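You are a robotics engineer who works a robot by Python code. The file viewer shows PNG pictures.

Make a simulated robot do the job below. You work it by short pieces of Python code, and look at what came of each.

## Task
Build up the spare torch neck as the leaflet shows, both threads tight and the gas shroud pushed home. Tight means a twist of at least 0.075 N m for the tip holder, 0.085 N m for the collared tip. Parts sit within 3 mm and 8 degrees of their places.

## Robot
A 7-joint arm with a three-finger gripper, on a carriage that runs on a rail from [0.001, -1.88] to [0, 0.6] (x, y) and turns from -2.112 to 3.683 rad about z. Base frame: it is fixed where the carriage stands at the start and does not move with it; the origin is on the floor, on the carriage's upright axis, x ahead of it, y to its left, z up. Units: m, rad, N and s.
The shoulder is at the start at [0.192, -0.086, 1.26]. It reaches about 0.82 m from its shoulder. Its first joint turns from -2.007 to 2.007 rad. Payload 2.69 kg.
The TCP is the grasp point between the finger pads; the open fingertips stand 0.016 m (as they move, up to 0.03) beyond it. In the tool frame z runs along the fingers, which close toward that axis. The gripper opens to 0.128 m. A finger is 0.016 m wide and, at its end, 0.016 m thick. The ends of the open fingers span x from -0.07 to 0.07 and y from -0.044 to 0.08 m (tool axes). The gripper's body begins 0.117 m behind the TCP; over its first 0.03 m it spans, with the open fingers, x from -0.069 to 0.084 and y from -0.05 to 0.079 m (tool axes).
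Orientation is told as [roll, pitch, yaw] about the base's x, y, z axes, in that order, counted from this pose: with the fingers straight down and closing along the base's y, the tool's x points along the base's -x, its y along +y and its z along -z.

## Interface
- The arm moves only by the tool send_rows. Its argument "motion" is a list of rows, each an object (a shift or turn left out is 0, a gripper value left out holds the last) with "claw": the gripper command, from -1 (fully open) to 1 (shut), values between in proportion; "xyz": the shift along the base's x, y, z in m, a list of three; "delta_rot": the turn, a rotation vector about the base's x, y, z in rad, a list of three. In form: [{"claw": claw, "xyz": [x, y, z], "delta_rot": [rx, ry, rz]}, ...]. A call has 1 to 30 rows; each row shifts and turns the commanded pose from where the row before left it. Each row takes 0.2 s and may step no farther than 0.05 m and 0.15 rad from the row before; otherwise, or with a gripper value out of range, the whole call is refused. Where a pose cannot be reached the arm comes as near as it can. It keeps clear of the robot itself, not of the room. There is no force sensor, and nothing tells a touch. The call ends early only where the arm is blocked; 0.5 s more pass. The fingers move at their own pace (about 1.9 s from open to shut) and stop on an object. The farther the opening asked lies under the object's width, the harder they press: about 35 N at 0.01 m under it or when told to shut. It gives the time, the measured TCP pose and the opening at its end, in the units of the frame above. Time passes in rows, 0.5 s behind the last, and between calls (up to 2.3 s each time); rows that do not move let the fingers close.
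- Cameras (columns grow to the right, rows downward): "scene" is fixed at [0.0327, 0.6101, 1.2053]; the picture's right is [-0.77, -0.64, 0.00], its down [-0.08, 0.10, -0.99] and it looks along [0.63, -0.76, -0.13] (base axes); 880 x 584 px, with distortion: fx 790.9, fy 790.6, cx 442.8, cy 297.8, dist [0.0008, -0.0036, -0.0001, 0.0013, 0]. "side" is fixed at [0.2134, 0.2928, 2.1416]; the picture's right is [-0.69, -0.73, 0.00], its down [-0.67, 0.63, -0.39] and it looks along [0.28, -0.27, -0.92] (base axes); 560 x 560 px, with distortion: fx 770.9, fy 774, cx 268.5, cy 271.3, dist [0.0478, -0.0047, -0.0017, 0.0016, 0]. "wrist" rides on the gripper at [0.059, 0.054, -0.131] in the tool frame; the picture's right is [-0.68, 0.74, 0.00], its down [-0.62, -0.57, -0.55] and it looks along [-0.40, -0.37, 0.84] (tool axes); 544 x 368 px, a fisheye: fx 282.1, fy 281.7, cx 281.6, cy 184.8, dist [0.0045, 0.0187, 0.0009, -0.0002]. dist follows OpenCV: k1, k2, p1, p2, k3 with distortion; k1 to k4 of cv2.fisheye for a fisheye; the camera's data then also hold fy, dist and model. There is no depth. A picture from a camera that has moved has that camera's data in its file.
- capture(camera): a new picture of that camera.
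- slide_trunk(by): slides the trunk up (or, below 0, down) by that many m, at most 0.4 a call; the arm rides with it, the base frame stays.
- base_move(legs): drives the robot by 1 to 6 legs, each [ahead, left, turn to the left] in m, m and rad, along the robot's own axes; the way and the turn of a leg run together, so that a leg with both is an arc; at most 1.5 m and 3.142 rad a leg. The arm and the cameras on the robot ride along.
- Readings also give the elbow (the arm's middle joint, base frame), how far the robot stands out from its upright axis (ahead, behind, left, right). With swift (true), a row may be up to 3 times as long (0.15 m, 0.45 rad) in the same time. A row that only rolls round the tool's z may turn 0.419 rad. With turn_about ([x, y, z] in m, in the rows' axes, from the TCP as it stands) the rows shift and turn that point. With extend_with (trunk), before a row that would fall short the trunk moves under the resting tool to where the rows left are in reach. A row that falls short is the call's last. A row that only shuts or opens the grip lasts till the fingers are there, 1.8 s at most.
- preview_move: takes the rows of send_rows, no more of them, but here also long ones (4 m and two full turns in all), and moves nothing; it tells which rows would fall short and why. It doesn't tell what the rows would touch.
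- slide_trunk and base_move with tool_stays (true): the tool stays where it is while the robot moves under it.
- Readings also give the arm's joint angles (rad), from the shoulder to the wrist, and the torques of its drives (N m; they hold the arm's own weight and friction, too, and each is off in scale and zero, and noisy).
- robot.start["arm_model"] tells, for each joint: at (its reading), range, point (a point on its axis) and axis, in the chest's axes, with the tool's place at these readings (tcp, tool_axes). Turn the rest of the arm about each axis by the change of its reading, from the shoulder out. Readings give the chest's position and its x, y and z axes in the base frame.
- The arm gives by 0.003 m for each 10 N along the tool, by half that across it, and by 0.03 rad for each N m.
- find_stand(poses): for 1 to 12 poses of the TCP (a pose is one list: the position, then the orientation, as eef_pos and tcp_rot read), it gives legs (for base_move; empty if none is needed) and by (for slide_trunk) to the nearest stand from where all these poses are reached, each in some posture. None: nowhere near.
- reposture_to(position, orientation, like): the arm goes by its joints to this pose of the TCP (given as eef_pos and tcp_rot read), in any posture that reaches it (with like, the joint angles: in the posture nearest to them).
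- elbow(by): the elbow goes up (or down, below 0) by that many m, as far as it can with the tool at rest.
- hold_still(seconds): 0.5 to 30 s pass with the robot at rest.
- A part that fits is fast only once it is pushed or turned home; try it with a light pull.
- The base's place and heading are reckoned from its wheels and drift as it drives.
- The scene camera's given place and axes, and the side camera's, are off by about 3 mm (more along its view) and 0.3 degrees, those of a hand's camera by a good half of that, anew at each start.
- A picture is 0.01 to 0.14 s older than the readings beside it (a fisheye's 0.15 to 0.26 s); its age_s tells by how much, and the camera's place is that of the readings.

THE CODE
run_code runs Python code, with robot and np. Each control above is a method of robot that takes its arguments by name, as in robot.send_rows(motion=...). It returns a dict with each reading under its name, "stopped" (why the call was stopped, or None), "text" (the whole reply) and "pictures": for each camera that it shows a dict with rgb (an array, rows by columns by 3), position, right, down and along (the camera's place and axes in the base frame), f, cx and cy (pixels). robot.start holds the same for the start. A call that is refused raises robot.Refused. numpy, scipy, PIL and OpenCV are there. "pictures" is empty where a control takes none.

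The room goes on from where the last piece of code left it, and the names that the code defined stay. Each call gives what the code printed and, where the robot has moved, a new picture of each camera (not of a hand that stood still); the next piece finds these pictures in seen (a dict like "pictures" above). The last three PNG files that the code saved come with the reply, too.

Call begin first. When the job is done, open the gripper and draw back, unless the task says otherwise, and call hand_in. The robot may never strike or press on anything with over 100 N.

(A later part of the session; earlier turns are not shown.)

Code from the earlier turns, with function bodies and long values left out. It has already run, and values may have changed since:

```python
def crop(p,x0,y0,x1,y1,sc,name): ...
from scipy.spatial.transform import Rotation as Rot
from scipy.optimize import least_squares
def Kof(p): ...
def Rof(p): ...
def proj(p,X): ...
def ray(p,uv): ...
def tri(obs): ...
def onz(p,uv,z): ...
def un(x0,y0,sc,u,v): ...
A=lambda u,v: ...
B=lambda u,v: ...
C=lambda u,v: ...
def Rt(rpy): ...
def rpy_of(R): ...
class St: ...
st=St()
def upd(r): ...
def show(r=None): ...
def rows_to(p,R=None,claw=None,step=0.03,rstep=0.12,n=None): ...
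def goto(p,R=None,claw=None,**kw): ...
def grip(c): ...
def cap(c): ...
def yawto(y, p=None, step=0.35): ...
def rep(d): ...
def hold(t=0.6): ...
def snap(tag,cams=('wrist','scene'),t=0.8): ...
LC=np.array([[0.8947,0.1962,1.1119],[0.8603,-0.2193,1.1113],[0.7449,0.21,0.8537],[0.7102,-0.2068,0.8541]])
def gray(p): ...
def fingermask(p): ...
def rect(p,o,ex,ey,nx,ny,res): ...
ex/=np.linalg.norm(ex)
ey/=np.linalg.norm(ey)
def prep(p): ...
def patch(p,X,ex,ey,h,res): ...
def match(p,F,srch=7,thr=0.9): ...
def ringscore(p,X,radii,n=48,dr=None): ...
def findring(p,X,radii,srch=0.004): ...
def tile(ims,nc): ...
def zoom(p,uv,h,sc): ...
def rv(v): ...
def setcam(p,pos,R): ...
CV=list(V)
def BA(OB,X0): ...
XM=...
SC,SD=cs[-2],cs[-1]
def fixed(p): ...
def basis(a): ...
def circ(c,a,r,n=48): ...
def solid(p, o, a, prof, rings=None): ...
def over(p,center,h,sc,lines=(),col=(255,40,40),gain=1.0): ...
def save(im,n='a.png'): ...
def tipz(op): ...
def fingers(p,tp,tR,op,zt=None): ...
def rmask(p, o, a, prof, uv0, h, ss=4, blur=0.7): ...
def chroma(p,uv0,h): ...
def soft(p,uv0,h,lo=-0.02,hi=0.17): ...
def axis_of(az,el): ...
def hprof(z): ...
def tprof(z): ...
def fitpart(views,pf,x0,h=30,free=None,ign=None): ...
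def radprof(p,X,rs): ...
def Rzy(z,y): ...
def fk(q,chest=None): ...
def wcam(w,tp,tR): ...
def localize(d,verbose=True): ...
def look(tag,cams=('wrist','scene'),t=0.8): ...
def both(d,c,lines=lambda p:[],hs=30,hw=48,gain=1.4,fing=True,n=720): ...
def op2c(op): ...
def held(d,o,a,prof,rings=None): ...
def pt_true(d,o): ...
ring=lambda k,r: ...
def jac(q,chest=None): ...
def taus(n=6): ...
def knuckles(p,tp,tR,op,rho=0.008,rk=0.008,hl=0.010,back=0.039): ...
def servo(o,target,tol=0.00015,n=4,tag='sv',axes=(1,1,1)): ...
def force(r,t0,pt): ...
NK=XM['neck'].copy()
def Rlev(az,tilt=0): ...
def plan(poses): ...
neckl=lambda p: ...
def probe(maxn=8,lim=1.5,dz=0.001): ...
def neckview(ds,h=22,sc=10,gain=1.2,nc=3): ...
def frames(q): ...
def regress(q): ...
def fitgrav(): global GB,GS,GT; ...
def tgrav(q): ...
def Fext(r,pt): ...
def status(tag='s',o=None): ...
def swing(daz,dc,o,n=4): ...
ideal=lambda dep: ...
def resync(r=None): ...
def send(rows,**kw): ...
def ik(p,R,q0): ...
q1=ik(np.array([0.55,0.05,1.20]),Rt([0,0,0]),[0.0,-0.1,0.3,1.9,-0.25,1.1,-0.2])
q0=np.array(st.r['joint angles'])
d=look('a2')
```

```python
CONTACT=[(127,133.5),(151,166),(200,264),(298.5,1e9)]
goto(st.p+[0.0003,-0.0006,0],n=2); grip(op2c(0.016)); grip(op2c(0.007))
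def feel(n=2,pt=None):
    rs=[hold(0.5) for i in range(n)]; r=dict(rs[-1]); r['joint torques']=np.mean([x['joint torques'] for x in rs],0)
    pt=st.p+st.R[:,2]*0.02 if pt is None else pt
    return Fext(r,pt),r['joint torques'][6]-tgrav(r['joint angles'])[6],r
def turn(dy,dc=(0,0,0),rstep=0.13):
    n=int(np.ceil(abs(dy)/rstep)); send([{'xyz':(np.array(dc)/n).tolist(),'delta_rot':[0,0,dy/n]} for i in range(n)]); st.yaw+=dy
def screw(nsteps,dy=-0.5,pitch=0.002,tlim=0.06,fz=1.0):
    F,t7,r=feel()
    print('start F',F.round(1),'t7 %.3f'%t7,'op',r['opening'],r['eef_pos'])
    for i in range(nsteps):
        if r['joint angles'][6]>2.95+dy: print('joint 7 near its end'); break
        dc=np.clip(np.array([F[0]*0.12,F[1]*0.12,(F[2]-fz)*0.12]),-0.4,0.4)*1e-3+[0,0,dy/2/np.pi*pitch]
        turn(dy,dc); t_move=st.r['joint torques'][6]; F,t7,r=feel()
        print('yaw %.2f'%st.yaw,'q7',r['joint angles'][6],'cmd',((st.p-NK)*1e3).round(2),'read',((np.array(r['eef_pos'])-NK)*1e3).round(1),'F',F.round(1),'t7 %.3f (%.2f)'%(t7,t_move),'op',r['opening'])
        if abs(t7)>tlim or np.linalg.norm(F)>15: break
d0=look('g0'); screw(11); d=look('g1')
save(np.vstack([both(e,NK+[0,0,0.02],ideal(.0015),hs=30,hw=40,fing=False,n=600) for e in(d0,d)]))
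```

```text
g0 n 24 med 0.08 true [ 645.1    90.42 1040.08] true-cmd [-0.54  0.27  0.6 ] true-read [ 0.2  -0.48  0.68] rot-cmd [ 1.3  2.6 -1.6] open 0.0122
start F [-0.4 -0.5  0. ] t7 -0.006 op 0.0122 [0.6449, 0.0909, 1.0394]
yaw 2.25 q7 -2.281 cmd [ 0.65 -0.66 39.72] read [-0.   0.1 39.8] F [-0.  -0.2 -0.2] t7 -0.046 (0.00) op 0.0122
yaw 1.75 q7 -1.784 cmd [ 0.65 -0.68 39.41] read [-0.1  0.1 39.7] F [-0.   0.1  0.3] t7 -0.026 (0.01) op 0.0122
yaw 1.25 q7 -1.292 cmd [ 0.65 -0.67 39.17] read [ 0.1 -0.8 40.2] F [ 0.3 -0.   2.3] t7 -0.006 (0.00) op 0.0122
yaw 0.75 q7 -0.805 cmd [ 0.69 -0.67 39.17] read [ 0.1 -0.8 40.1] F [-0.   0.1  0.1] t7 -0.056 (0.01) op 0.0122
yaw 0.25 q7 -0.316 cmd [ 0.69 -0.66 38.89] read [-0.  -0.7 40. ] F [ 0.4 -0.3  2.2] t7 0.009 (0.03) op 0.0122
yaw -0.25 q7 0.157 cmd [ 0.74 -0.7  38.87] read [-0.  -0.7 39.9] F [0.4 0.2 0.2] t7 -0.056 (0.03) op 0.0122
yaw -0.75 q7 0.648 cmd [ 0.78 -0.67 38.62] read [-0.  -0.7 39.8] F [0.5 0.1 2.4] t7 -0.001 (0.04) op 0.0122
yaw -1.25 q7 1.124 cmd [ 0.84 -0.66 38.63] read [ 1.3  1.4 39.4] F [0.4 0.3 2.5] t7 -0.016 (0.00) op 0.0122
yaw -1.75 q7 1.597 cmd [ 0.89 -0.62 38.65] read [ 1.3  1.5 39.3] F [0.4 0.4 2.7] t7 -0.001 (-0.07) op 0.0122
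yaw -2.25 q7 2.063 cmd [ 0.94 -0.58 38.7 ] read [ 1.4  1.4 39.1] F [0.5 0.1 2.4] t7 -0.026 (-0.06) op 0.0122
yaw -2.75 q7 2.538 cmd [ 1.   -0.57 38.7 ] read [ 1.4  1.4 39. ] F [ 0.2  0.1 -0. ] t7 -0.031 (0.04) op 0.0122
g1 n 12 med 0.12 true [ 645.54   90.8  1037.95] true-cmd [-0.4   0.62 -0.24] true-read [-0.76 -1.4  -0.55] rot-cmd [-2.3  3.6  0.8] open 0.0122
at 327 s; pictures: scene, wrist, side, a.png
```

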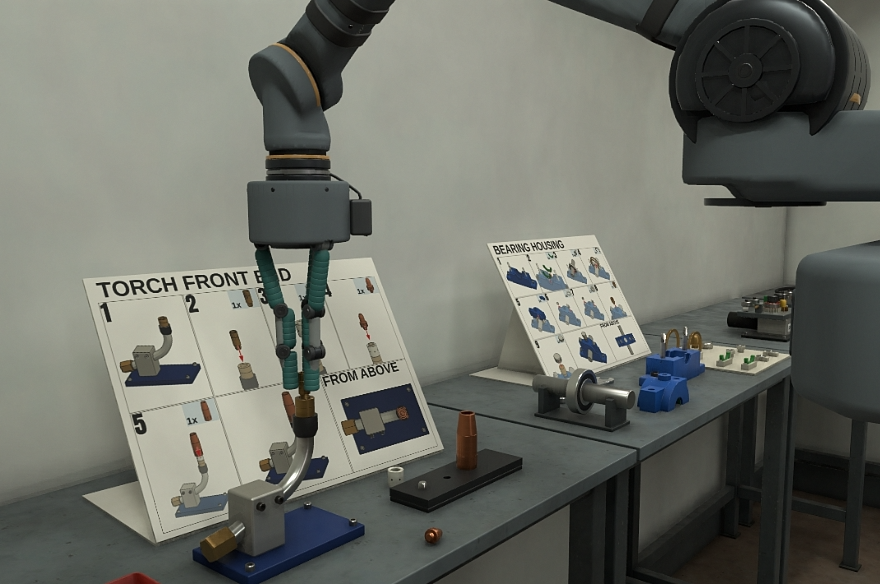

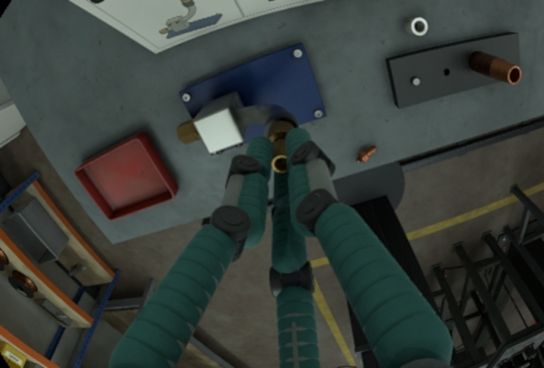

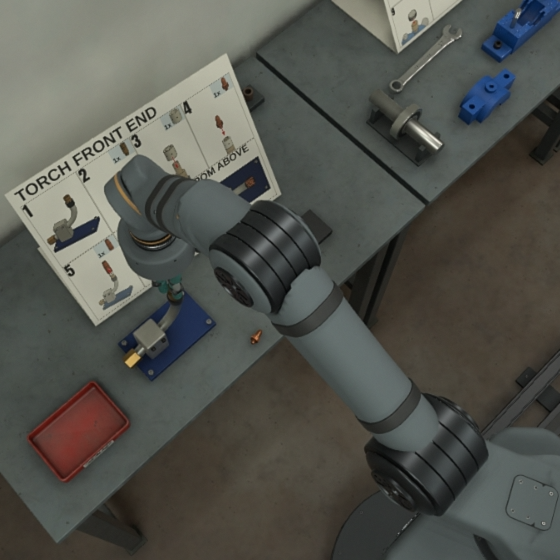

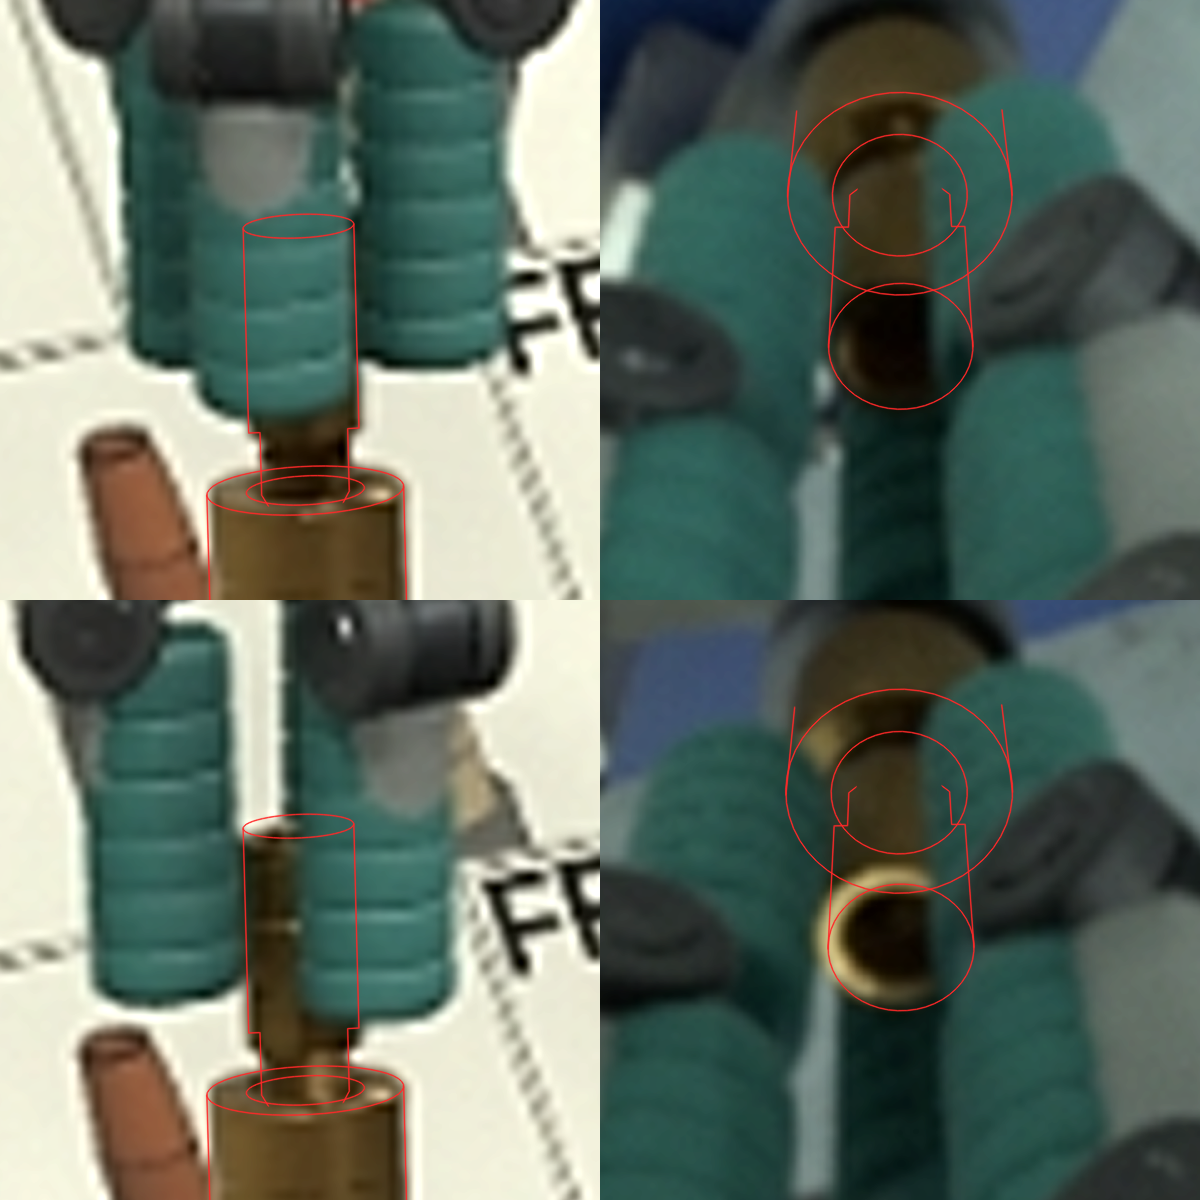

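```python
def screw(nsteps,dy=-0.5,pitch=0.0015,tlim=0.055,fz=1.0):
    F,t7,r=feel()
    print('start F',F.round(1),'t7 %.3f'%t7,'op',r['opening'],r['eef_pos'])
    for i in range(nsteps):
        if r['joint angles'][6]>2.95+dy: print('joint 7 near its end'); return False
        dc=np.clip(np.array([F[0]*0.12,F[1]*0.12,(F[2]-fz)*0.08]),-0.4,0.4)*1e-3+[0,0,dy/2/np.pi*pitch]
        turn(dy,dc); t_move=st.r['joint torques'][6]; F,t7,r=feel()
        if t7>tlim*0.7: F,t7,r=feel(4)
        print('yaw %.2f'%st.yaw,'q7',r['joint angles'][6],'cmd',((st.p-NK)*1e3).round(2),'rz %.1f'%((r['eef_pos'][2]-NK[2])*1e3),'F',F.round(1),'t7 %.3f (%.2f)'%(t7,t_move),'op',r['opening'])
        if t7>tlim or np.linalg.norm(F)>15: return True
    return False
def rewind(op=0.024,z=None,y=2.75):
    grip(op2c(op)); yawto(y)
    goto([NK[0]+0.0007,NK[1]-0.0006,st.p[2] if z is None else z],n=2)
ds=[]
for k in range(2):
    rewind(); ds.append(look('r')); grip(op2c(0.016)); grip(op2c(0.007))
    if screw(11): break
ds.append(look('e'))
save(tile([over(e['S'],NK+[0,0,0.012],22,10,ideal(.0015)(e['S']),gain=1.2) for e in ds],3))
```

```text
r n 23 med 0.05 true [ 644.44   90.62 1038.37] true-cmd [-1.2   0.46  0.18] true-read [-0.16 -0.08 -0.13] rot-cmd [5.4 5.3 4.4] open 0.0239
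start F [ 2.  -0.7 -0.9] t7 0.009 op 0.0123 [0.6433, 0.0901, 1.0388]
yaw 2.25 q7 -2.283 cmd [ 0.95 -0.68 38.43] rz 39.2 F [-2.1 -1.8  0.5] t7 -0.016 (0.02) op 0.0123
yaw 1.75 q7 -1.791 cmd [ 0.7  -0.89 38.27] rz 39.0 F [-0.   0.1  0.2] t7 -0.011 (0.01) op 0.0123
yaw 1.25 q7 -1.3 cmd [ 0.69 -0.88 38.09] rz 38.9 F [-0.  -0.   0.2] t7 -0.031 (0.07) op 0.0123
yaw 0.75 q7 -0.813 cmd [ 0.69 -0.88 37.9 ] rz 38.8 F [-0.   0.1 -0. ] t7 -0.051 (0.01) op 0.0123
yaw 0.25 q7 -0.326 cmd [ 0.69 -0.87 37.7 ] rz 38.0 F [ 0.2 -0.2  0. ] t7 -0.041 (0.02) op 0.0123
yaw -0.25 q7 0.154 cmd [ 0.71 -0.9  37.5 ] rz 37.8 F [ 0.1  0.1 -0.2] t7 -0.036 (0.03) op 0.0123
yaw -0.75 q7 0.639 cmd [ 0.72 -0.88 37.29] rz 37.7 F [0.1 0.  0.1] t7 -0.031 (0.04) op 0.0123
yaw -1.25 q7 1.117 cmd [ 0.74 -0.88 37.1 ] rz 37.6 F [ 0.   0.1 -0.1] t7 -0.021 (0.04) op 0.0123
yaw -1.75 q7 1.587 cmd [ 0.74 -0.87 36.89] rz 37.5 F [0.  0.  0.1] t7 -0.026 (0.00) op 0.0123
yaw -2.25 q7 2.058 cmd [ 0.74 -0.87 36.7 ] rz 36.6 F [-0.1 -0.1 -0.2] t7 -0.056 (0.01) op 0.0123
yaw -2.75 q7 2.531 cmd [ 0.73 -0.88 36.49] rz 36.4 F [ 2.3  1.3 -0.2] t7 -0.025 (0.04) op 0.0123
r n 23 med 0.05 true [ 644.77   90.25 1036.34] true-cmd [-0.87  0.09  0.37] true-read [ 1.27 -0.35  0.94] rot-cmd [6.  0.8 2.6] open 0.024
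start F [0.1 0.  0.2] t7 -0.031 op 0.0119 [0.6436, 0.0906, 1.0353]
yaw 2.25 q7 -2.279 cmd [ 0.71 -0.59 36.3 ] rz 35.6 F [ 0.1 -0.1  0.1] t7 -0.076 (0.01) op 0.0119
yaw 1.75 q7 -1.791 cmd [ 0.73 -0.6  36.11] rz 35.5 F [-0.4  0.1  0.1] t7 -0.031 (0.03) op 0.0119
yaw 1.25 q7 -1.293 cmd [ 0.68 -0.59 35.92] rz 35.4 F [ 0.1  0.  -0.1] t7 -0.056 (0.01) op 0.0119
yaw 0.75 q7 -0.808 cmd [ 0.69 -0.59 35.72] rz 35.3 F [-0.  0. -0.] t7 -0.031 (0.01) op 0.0119
yaw 0.25 q7 -0.321 cmd [ 0.68 -0.59 35.51] rz 35.2 F [-0.   0.   0.4] t7 -0.066 (0.03) op 0.0119
yaw -0.25 q7 0.161 cmd [ 0.68 -0.58 35.35] rz 35.1 F [0.1 0.1 0.2] t7 -0.036 (-0.02) op 0.0119
yaw -0.75 q7 0.639 cmd [ 0.69 -0.57 35.17] rz 34.9 F [ 0.  -0.2  0.3] t7 -0.041 (-0.01) op 0.0119
yaw -1.25 q7 1.11 cmd [ 0.69 -0.59 34.99] rz 34.8 F [ 0.  -0.  -0.1] t7 -0.031 (0.02) op 0.0119
yaw -1.75 q7 1.585 cmd [ 0.7  -0.59 34.78] rz 35.9 F [ 0.1  0.1 -0.3] t7 -0.046 (0.04) op 0.0119
yaw -2.25 q7 2.056 cmd [ 0.71 -0.57 34.56] rz 35.8 F [ 0.  -0.  -0.1] t7 -0.051 (0.00) op 0.0119
yaw -2.75 q7 2.529 cmd [ 0.71 -0.58 34.35] rz 35.7 F [ 0.7 -0.1  2.4] t7 0.014 (0.05) op 0.0119
e n 12 med 0.14 true [ 645.4    90.58 1034.3 ] true-cmd [-0.25  0.4   0.47] true-read [ 1.2   0.18 -0.9 ] rot-cmd [1.4 3.1 5.1] open 0.0119
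at 391 s; pictures: scene, wrist, side, a.png
```

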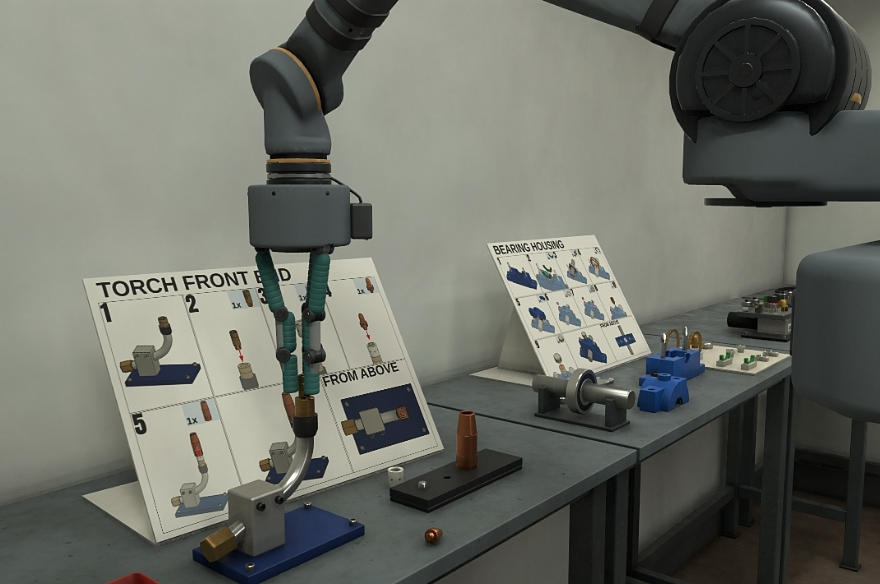

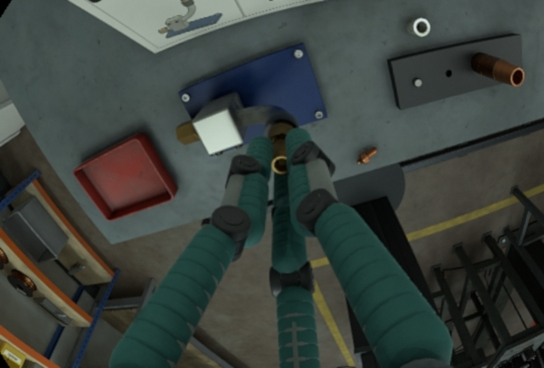

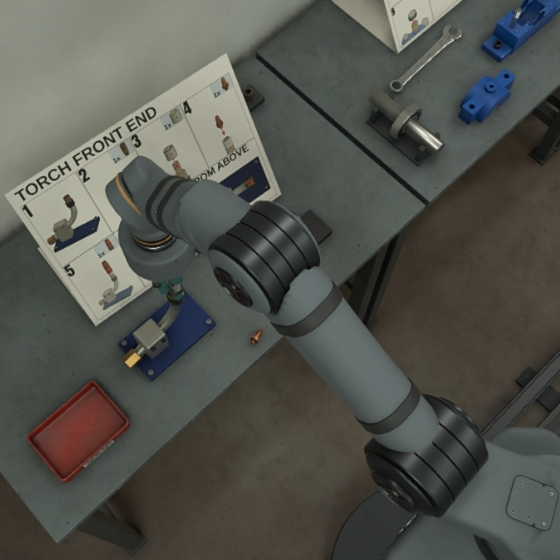

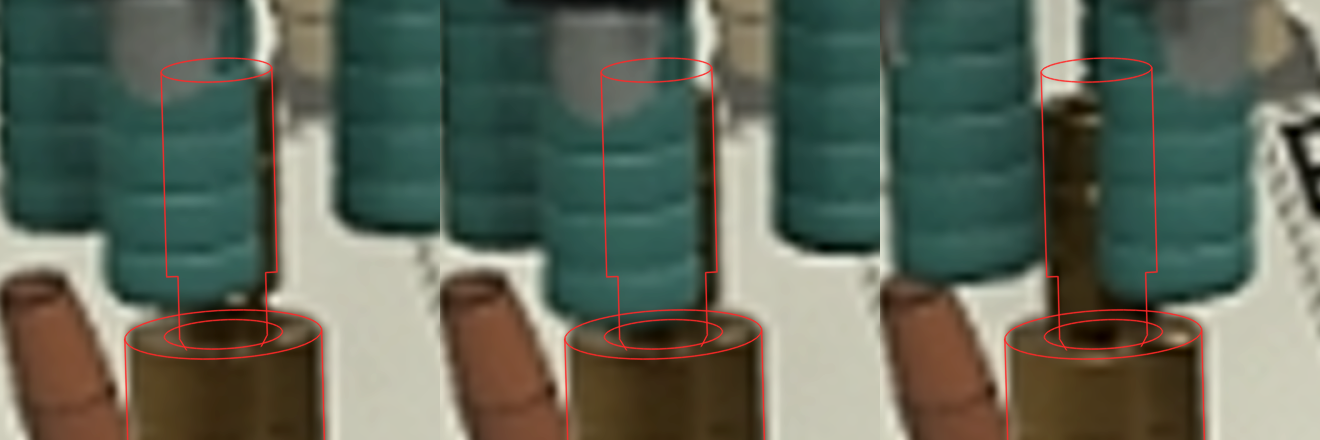

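```python
ds=[]
rewind(z=NK[2]+0.0355); ds.append(look('r')); grip(op2c(0.016)); grip(op2c(0.007))
hit=screw(11,fz=0.5); print(hit)
ds.append(look('e'))
save(tile([over(e['S'],NK+[0,0,0.012],22,10,ideal(.0078)(e['S']),gain=1.2) for e in ds],3))
```

```text
r n 23 med 0.07 true [ 644.98   90.4  1035.41] true-cmd [-0.66  0.24  0.43] true-read [-0.72  0.3   0.71] rot-cmd [3.1 4.7 9.4] open 0.024
start F [ 0.6 -0.  -0.3] t7 0.009 op 0.0119 [0.6459, 0.0901, 1.0346]
yaw 2.25 q7 -2.281 cmd [ 0.77 -0.61 35.32] rz 35.0 F [ 0.1  0.1 -0.1] t7 -0.026 (0.03) op 0.0119
yaw 1.75 q7 -1.794 cmd [ 0.78 -0.6  35.15] rz 34.9 F [-1.2 -0.2 -4.6] t7 -0.016 (-0.05) op 0.0119
yaw 1.25 q7 -1.307 cmd [ 0.64 -0.62 34.63] rz 34.8 F [-0.9 -0.1 -1.9] t7 -0.041 (0.07) op 0.0119
yaw 0.75 q7 -0.819 cmd [ 0.53 -0.63 34.32] rz 34.9 F [-1.  -0.1 -2.5] t7 -0.056 (0.01) op 0.0119
yaw 0.25 q7 -0.333 cmd [ 0.41 -0.64 33.96] rz 34.7 F [-0.9 -0.  -2.3] t7 -0.041 (0.01) op 0.0119
yaw -0.25 q7 0.15 cmd [ 0.3  -0.64 33.61] rz 34.6 F [-0.1 -0.   0. ] t7 -0.036 (-0.07) op 0.0119
yaw -0.75 q7 0.632 cmd [ 0.29 -0.64 33.46] rz 34.5 F [0.  0.1 0.2] t7 -0.051 (0.01) op 0.0119
yaw -1.25 q7 1.105 cmd [ 0.3  -0.63 33.31] rz 34.4 F [ 0.3 -0.   2.4] t7 -0.041 (0.04) op 0.0119
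yaw -1.75 q7 1.588 cmd [ 0.33 -0.64 33.35] rz 34.1 F [-0.2  0.1  0.1] t7 -0.021 (0.00) op 0.0119
yaw -2.25 q7 2.061 cmd [ 0.3  -0.62 33.19] rz 34.0 F [-0.1  0.2  0.3] t7 -0.036 (0.03) op 0.0119
yaw -2.75 q7 2.524 cmd [ 0.29 -0.6  33.06] rz 33.9 F [ 0.   0.2 -0.1] t7 -0.031 (0.05) op 0.0119
False
e n 12 med 0.10 true [ 645.28   90.5  1033.33] true-cmd [0.04 0.35 0.8 ] true-read [-0.22  1.   -0.07] rot-cmd [-2.7  5.2 14. ] open 0.0119
at 424 s; pictures: scene, wrist, side, a.png
```

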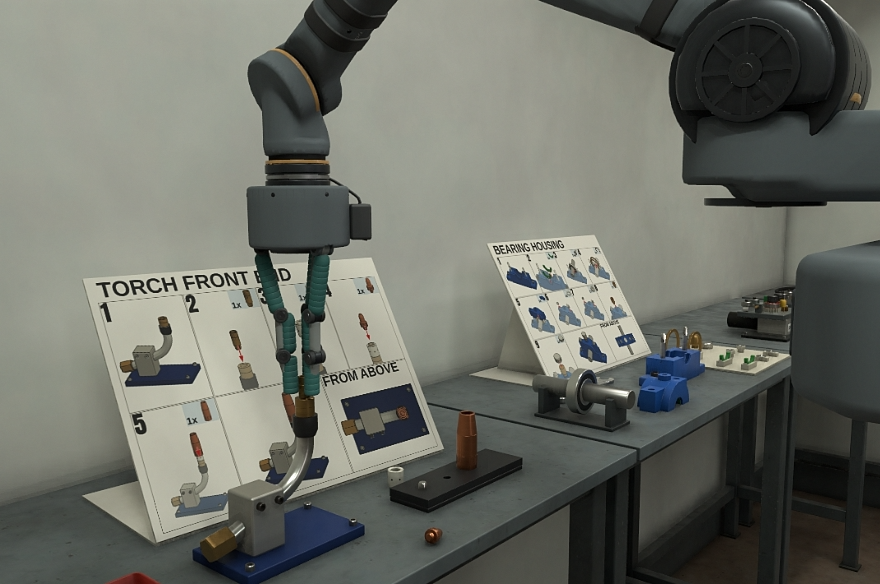

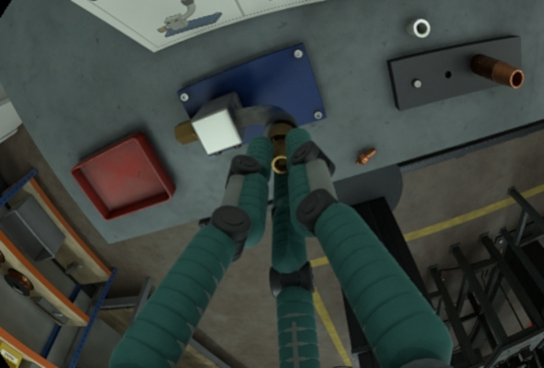

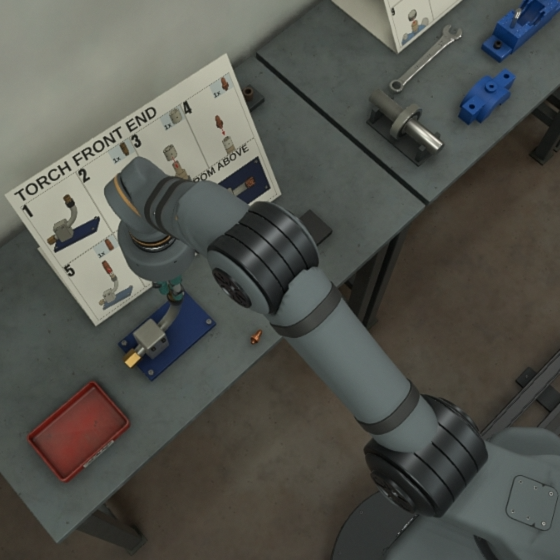

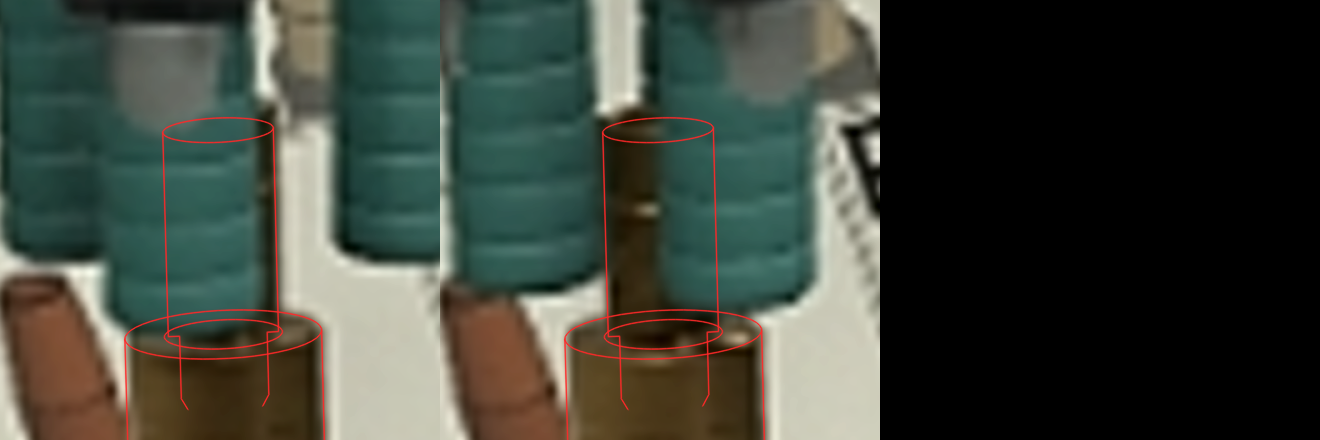

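```python
ds=[]
rewind(z=NK[2]+0.034); ds.append(look('r')); grip(op2c(0.016)); grip(op2c(0.007))
hit=screw(16,dy=-0.33,fz=0.5,tlim=0.04); print(hit)
ds.append(look('e'))
save(tile([over(e['S'],NK+[0,0,0.012],22,10,ideal(.0078)(e['S']),gain=1.2) for e in ds],3))
```

```text
r n 23 med 0.07 true [ 644.5    90.83 1035.37] true-cmd [-1.14  0.67  1.89] true-read [-0.8  -1.07  0.17] rot-cmd [ 2.5  4.7 12.3] open 0.024
start F [ 0.1 -0.  -0.1] t7 -0.031 op 0.012 [0.6457, 0.0916, 1.0351]
yaw 2.42 q7 -2.461 cmd [ 0.71 -0.61 33.87] rz 35.5 F [-0.  -0.  -0.1] t7 -0.046 (0.00) op 0.012
yaw 2.09 q7 -2.133 cmd [ 0.71 -0.61 33.74] rz 35.4 F [0.2 0.2 0.1] t7 -0.026 (0.00) op 0.012
yaw 1.76 q7 -1.803 cmd [ 0.72 -0.58 33.63] rz 35.3 F [-0.2  0.1  0.2] t7 -0.011 (0.05) op 0.012
yaw 1.43 q7 -1.48 cmd [ 0.7  -0.56 33.52] rz 35.3 F [ 0.   0.2 -0. ] t7 -0.001 (0.08) op 0.012
yaw 1.10 q7 -1.159 cmd [ 0.7  -0.54 33.4 ] rz 35.2 F [-0.2 -0.1  0. ] t7 -0.071 (0.05) op 0.012
yaw 0.77 q7 -0.834 cmd [ 0.68 -0.56 33.28] rz 35.2 F [-0.2  0.2 -0.2] t7 0.004 (0.08) op 0.012
yaw 0.44 q7 -0.51 cmd [ 0.66 -0.54 33.15] rz 34.1 F [0.1 0.2 0.2] t7 -0.031 (0.04) op 0.012
yaw 0.11 q7 -0.192 cmd [ 0.67 -0.51 33.05] rz 34.1 F [ 0.1 -0.1 -0.1] t7 -0.001 (0.07) op 0.012
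yaw -0.22 q7 0.124 cmd [ 0.68 -0.52 32.92] rz 34.1 F [ 0.3 -0.1 -0.1] t7 -0.031 (0.11) op 0.012
yaw -0.55 q7 0.438 cmd [ 0.71 -0.53 32.8 ] rz 34.1 F [0.2 0.3 0.3] t7 -0.071 (0.06) op 0.012
yaw -0.88 q7 0.752 cmd [ 0.73 -0.49 32.7 ] rz 34.1 F [-0.7  0.1 -2. ] t7 -0.016 (0.00) op 0.012
yaw -1.21 q7 1.072 cmd [ 0.64 -0.48 32.42] rz 34.4 F [-0.6 -0.1 -1.9] t7 -0.086 (0.01) op 0.012
yaw -1.54 q7 1.377 cmd [ 0.57 -0.49 32.15] rz 36.0 F [0.1 0.1 2.3] t7 -0.006 (0.04) op 0.012
yaw -1.87 q7 1.691 cmd [ 0.58 -0.47 32.22] rz 35.5 F [0.6 0.3 1.9] t7 -0.005 (0.09) op 0.012
yaw -2.20 q7 2.004 cmd [ 0.65 -0.44 32.26] rz 34.9 F [ 0.1 -0.  -0.4] t7 -0.031 (0.05) op 0.012
yaw -2.53 q7 2.307 cmd [ 0.66 -0.44 32.11] rz 34.9 F [ 0.2  0.1 -0.1] t7 0.009 (0.09) op 0.012
False
e n 13 med 0.08 true [ 645.21   90.6  1033.92] true-cmd [-0.4   0.28  2.33] true-read [-0.49 -0.7  -0.48] rot-cmd [-1.2  5.6 18.3] open 0.012
at 465 s; pictures: scene, wrist, side, a.png
```

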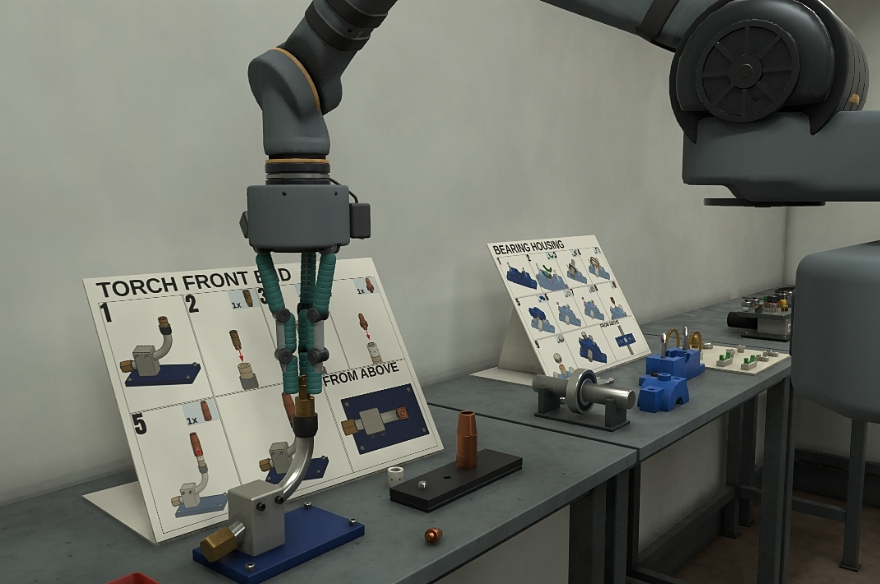

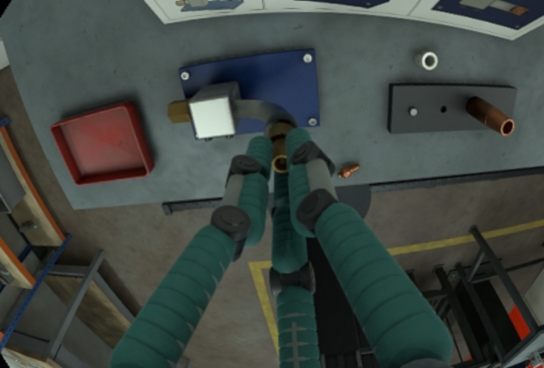

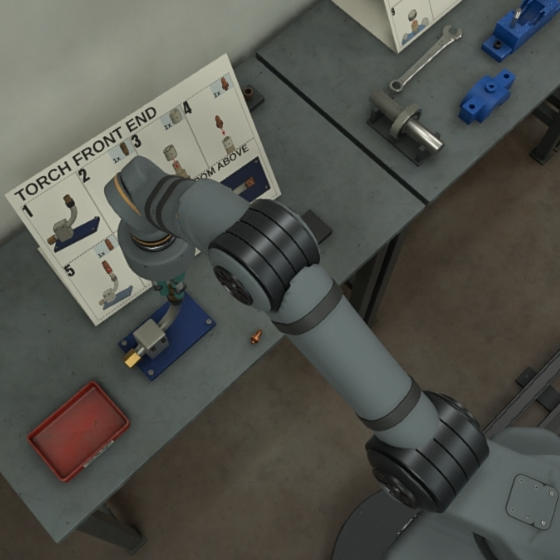

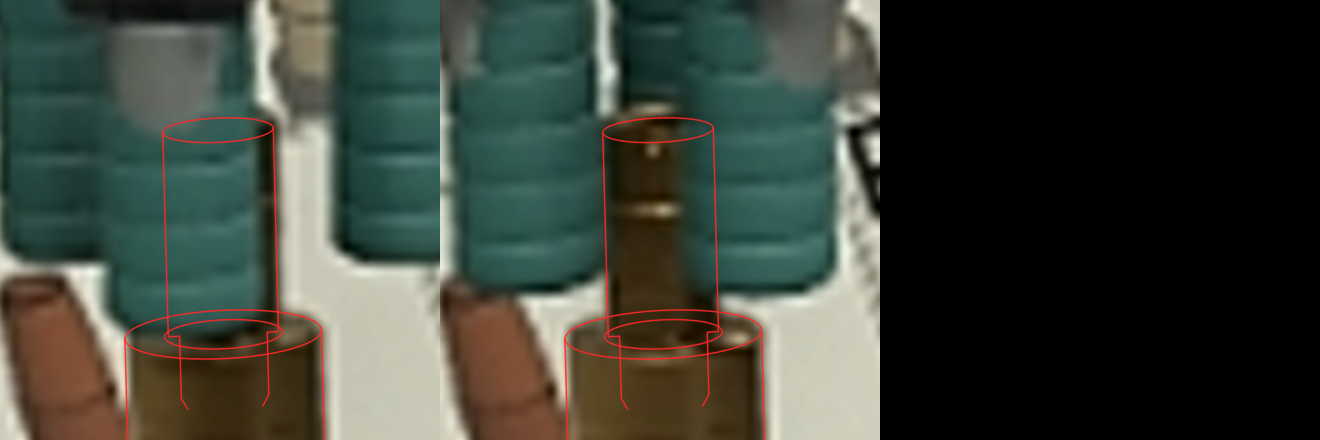

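```python
grip(op2c(0.024)); d=look('o'); st.p=d['tp']+[0.0004,0,0.0]; 
yawto(1.5); goto([NK[0]+0.0004,NK[1],NK[2]+0.0315],n=3); d0=look('r'); show()
grip(op2c(0.016)); grip(op2c(0.007)); grip(1.0); F,t7,r=feel(); print(F.round(1),t7,r['opening'])
for i in range(12):
    turn(-0.06); a=st.r['joint torques'][6]; F,t7,r=feel(1); print('yaw %.2f'%st.yaw,r['tcp_rot'][2],'q7',r['joint angles'][6],'t7 move %.2f rest %.2f'%(a,t7),'F',F.round(1),r['opening'])
    if a>0.2: break
d=look('e')
save(np.vstack([both(e,NK+[0,0,0.016],ideal(.0073),hs=22,hw=30,fing=False,n=600,gain=1.6) for e in(d0,d)]))
```

```text
o n 11 med 0.10 true [ 645.34   90.99 1033.8 ] true-cmd [-0.26  0.67  2.21] true-read [-0.36 -0.41 -0.6 ] rot-cmd [-2.5  6.5 13.3] open 0.0242
r n 45 med 0.07 true [ 644.48   90.69 1032.14] true-cmd [-0.86 -0.06  1.16] true-read [-0.42  1.19 -0.06] rot-cmd [ 6.9 -3.  11.7] open 0.0242
t 470.7 pos [0.6449, 0.0895, 1.0322] rot [-0.002, -0.007, 1.512] open 0.0242 
 q [0.077, -0.307, 0.864, 1.429, -0.253, 0.986, -1.55] tau [0.17, 0.34, -14.86, -3.34, 0.03, 0.09, 0.0] cmd [0.6453 0.0908 1.031 ] [0.  0.  1.5]
[-0.6  0.1 -2.3] -0.050672182632751375 0.0114
yaw 1.44 1.458 q7 -1.497 t7 move -0.01 rest -0.05 F [-0.9  0.  -4.5] 0.0114
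yaw 1.38 1.396 q7 -1.438 t7 move 0.06 rest 0.00 F [-1.2 -0.  -4.7] 0.0113
yaw 1.32 1.335 q7 -1.374 t7 move 0.14 rest 0.06 F [-1.5 -0.  -4.8] 0.0121
yaw 1.26 1.278 q7 -1.316 t7 move 0.17 rest 0.17 F [ 0.2  0.8 -5.2] 0.0121
yaw 1.20 1.218 q7 -1.26 t7 move 0.19 rest 0.09 F [-1.   0.3 -4.7] 0.0121
yaw 1.14 1.162 q7 -1.204 t7 move 0.17 rest 0.09 F [-1.4 -0.1 -4.7] 0.0116
yaw 1.08 1.099 q7 -1.145 t7 move 0.17 rest 0.06 F [-1.3  0.3 -4.8] 0.0116
yaw 1.02 1.036 q7 -1.084 t7 move 0.11 rest 0.10 F [-1.4 -0.2 -4.8] 0.0116
yaw 0.96 0.974 q7 -1.025 t7 move 0.08 rest 0.02 F [-1.3 -0.5 -4.2] 0.0116
yaw 0.90 0.917 q7 -0.97 t7 move 0.06 rest -0.05 F [-1.5 -0.  -4.5] 0.0116
yaw 0.84 0.85 q7 -0.902 t7 move 0.05 rest 0.00 F [-1.5  0.  -4.3] 0.0117
yaw 0.78 0.794 q7 -0.848 t7 move 0.09 rest 0.04 F [-1.5 -0.2 -4.8] 0.0116
e n 49 med 0.05 true [ 645.11   90.99 1031.72] true-cmd [-0.23  0.23  0.74] true-read [-0.69  0.39  0.52] rot-cmd [ 2.1 -0.6 13.5] open 0.0116
at 487 s; pictures: scene, wrist, side, a.png
```

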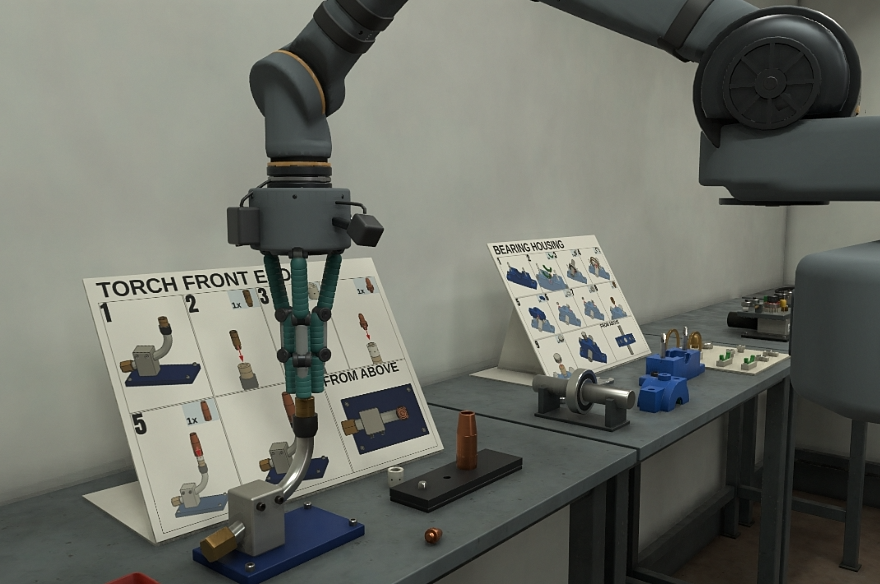

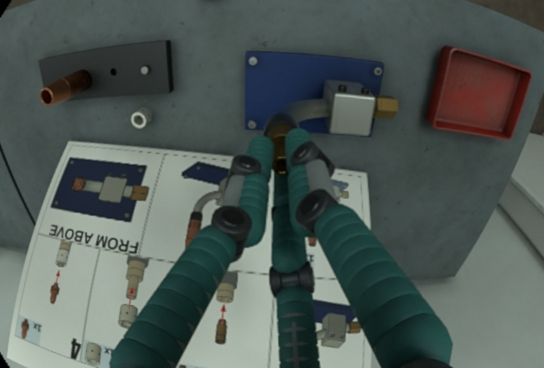

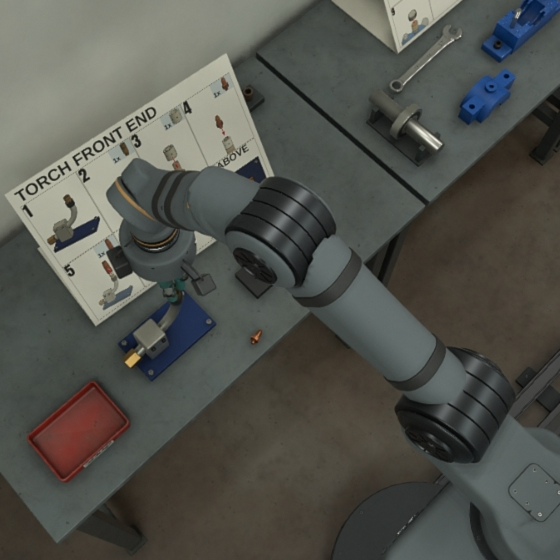

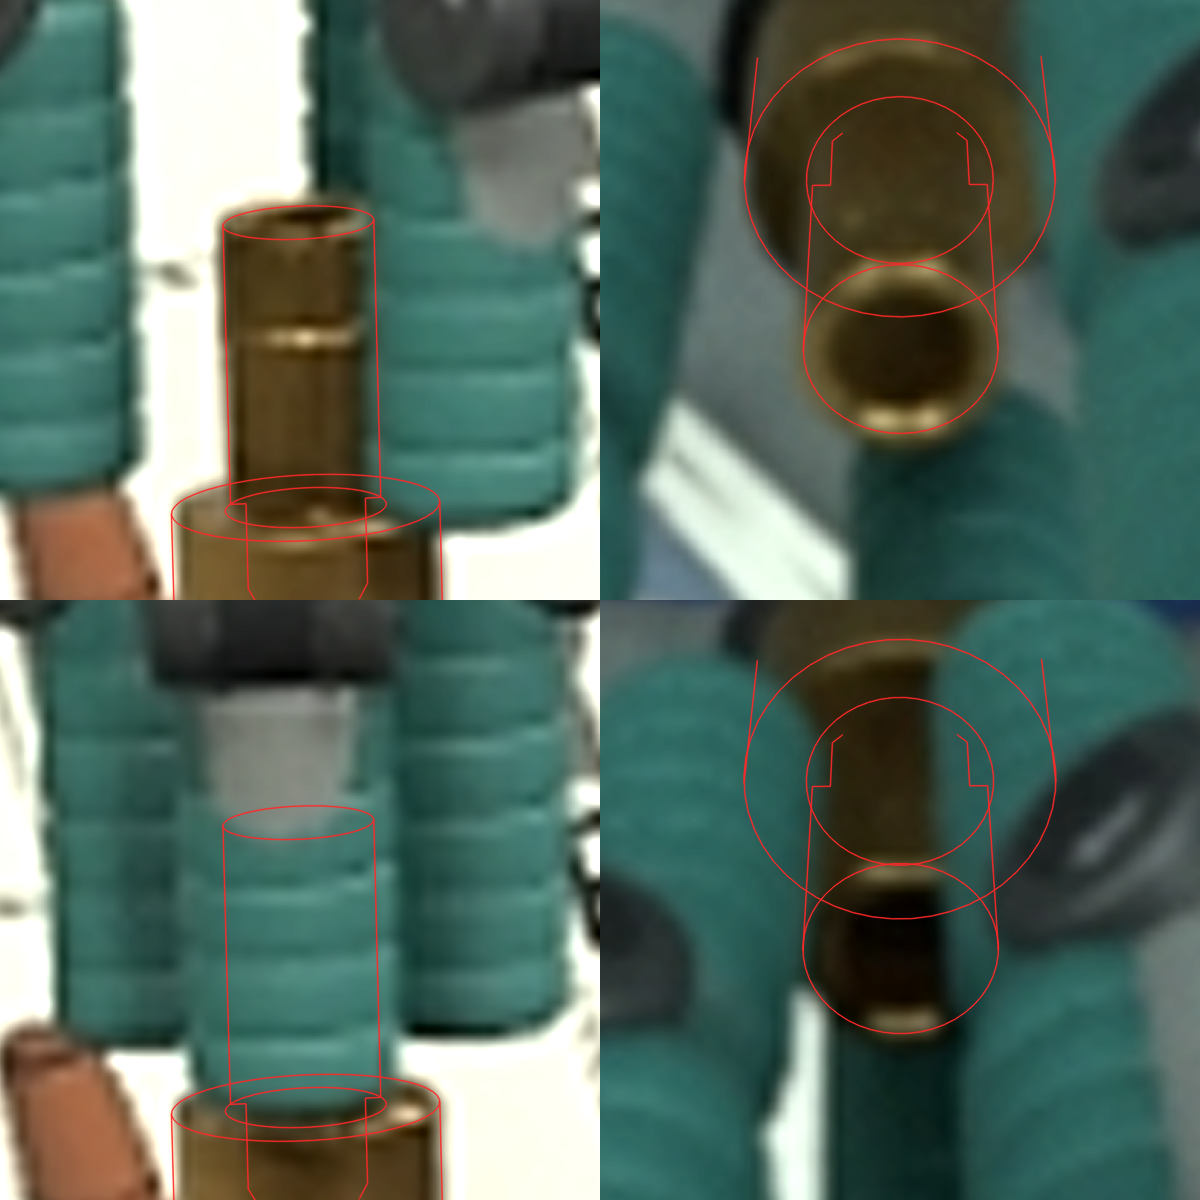

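```python
goto(st.p+[-0.0001,0,-0.0006],n=2)
for i in range(16):
    turn(-0.07); a=st.r['joint torques'][6]; F,t7,r=feel(1); print('yaw %.2f'%st.yaw,r['tcp_rot'][2],'t7 move %.2f rest %.2f'%(a,t7),'F',F.round(1),r['opening'])
    if a>0.16 and i>1: break
```

```text
yaw 0.71 0.725 t7 move 0.09 rest 0.01 F [0.1 0.2 1.9] 0.0116
yaw 0.64 0.656 t7 move 0.14 rest 0.10 F [0.5 0.2 2. ] 0.0116
yaw 0.57 0.59 t7 move 0.19 rest 0.19 F [0.9 0.5 1.9] 0.0116
at 492 s; pictures: scene, wrist, side
```

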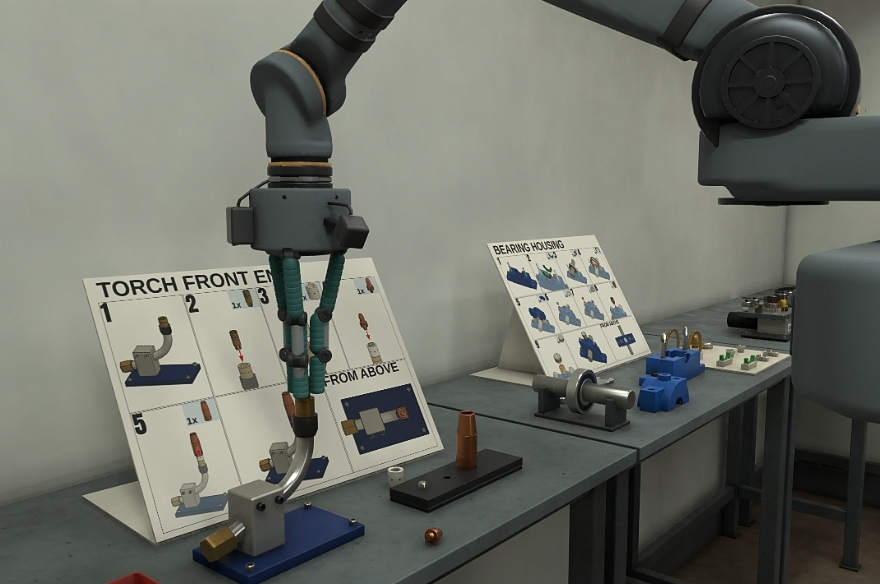

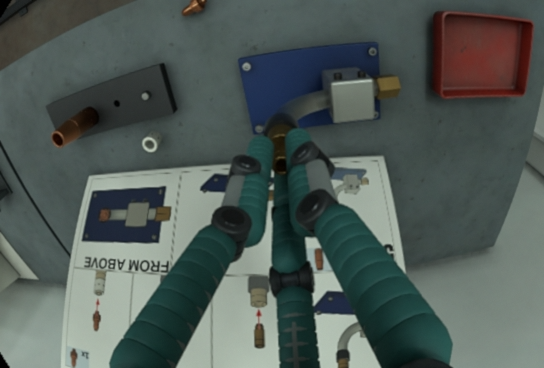

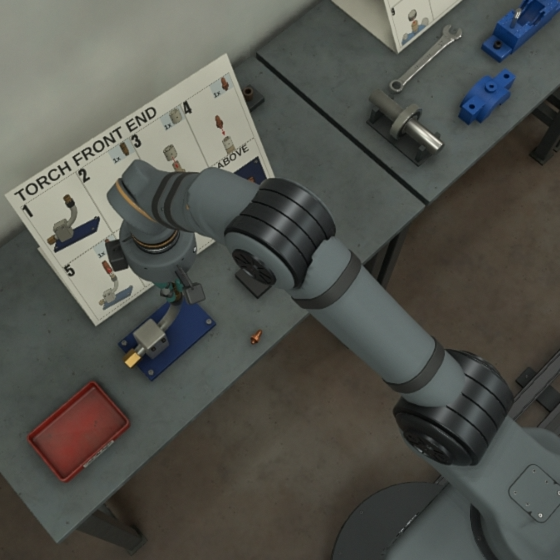

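```python
F,t7,r=feel(4); print('held torque',t7)
grip(op2c(0.026)); F,t7,r=feel(4); print('released',t7)
goto(st.p+[0,0,0.045],step=0.006); CONTACT[-1]=(298.5,st.r['time_s']-1.5)
d=look('seated'); show()
HT=NK+[0,0,0.0222]
save(np.hstack([over(d['S'],NK+[0,0,.01],22,11,ideal(.0073)(d['S']),gain=1.2),over(d['S'],NK+[0,0,.01],22,11,gain=1.2),over(d['S'],XM['diff']-[0,0,.01],22,11,solid(d['S'],XM['diff'],[0,0,-1],[(0,.0102),(.0195,.0102)]),gain=1.2)]))
im=rect(CV[1]['W'],LC[0]+ex*0.22+ey*0.03,ex,ey,400,520,0.00025)[0]; im2=rect(SC,LC[0]+ex*0.22+ey*0.03,ex,ey,400,520,0.00025)[0]; im3=rect(d['W'],LC[0]+ex*0.22+ey*0.03,ex,ey,400,520,0.00025)[0]
save(np.clip(np.hstack([im,im2,im3])*1.2,0,255).astype(np.uint8),'b.png')
```

```text
held torque 0.1143498165328002
released -0.0006081393864905667
seated n 48 med 0.06 true [ 645.28   90.62 1075.28] true-cmd [ 0.04 -0.13 -0.1 ] true-read [-0.12  0.72  0.08] rot-cmd [-0.4 -4.7 11.2] open 0.0255
t 499.1 pos [0.6454, 0.0899, 1.0752] rot [-0.003, -0.003, 0.581] open 0.0255 
 q [-0.019, -0.182, 0.768, 1.421, -0.302, 1.11, -0.682] tau [0.32, 0.39, -14.58, -3.85, 0.02, 0.07, -0.02] cmd [0.6452 0.0908 1.0754] [0.   0.   0.57]
at 499 s; pictures: scene, wrist, side, a.png, b.png
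```

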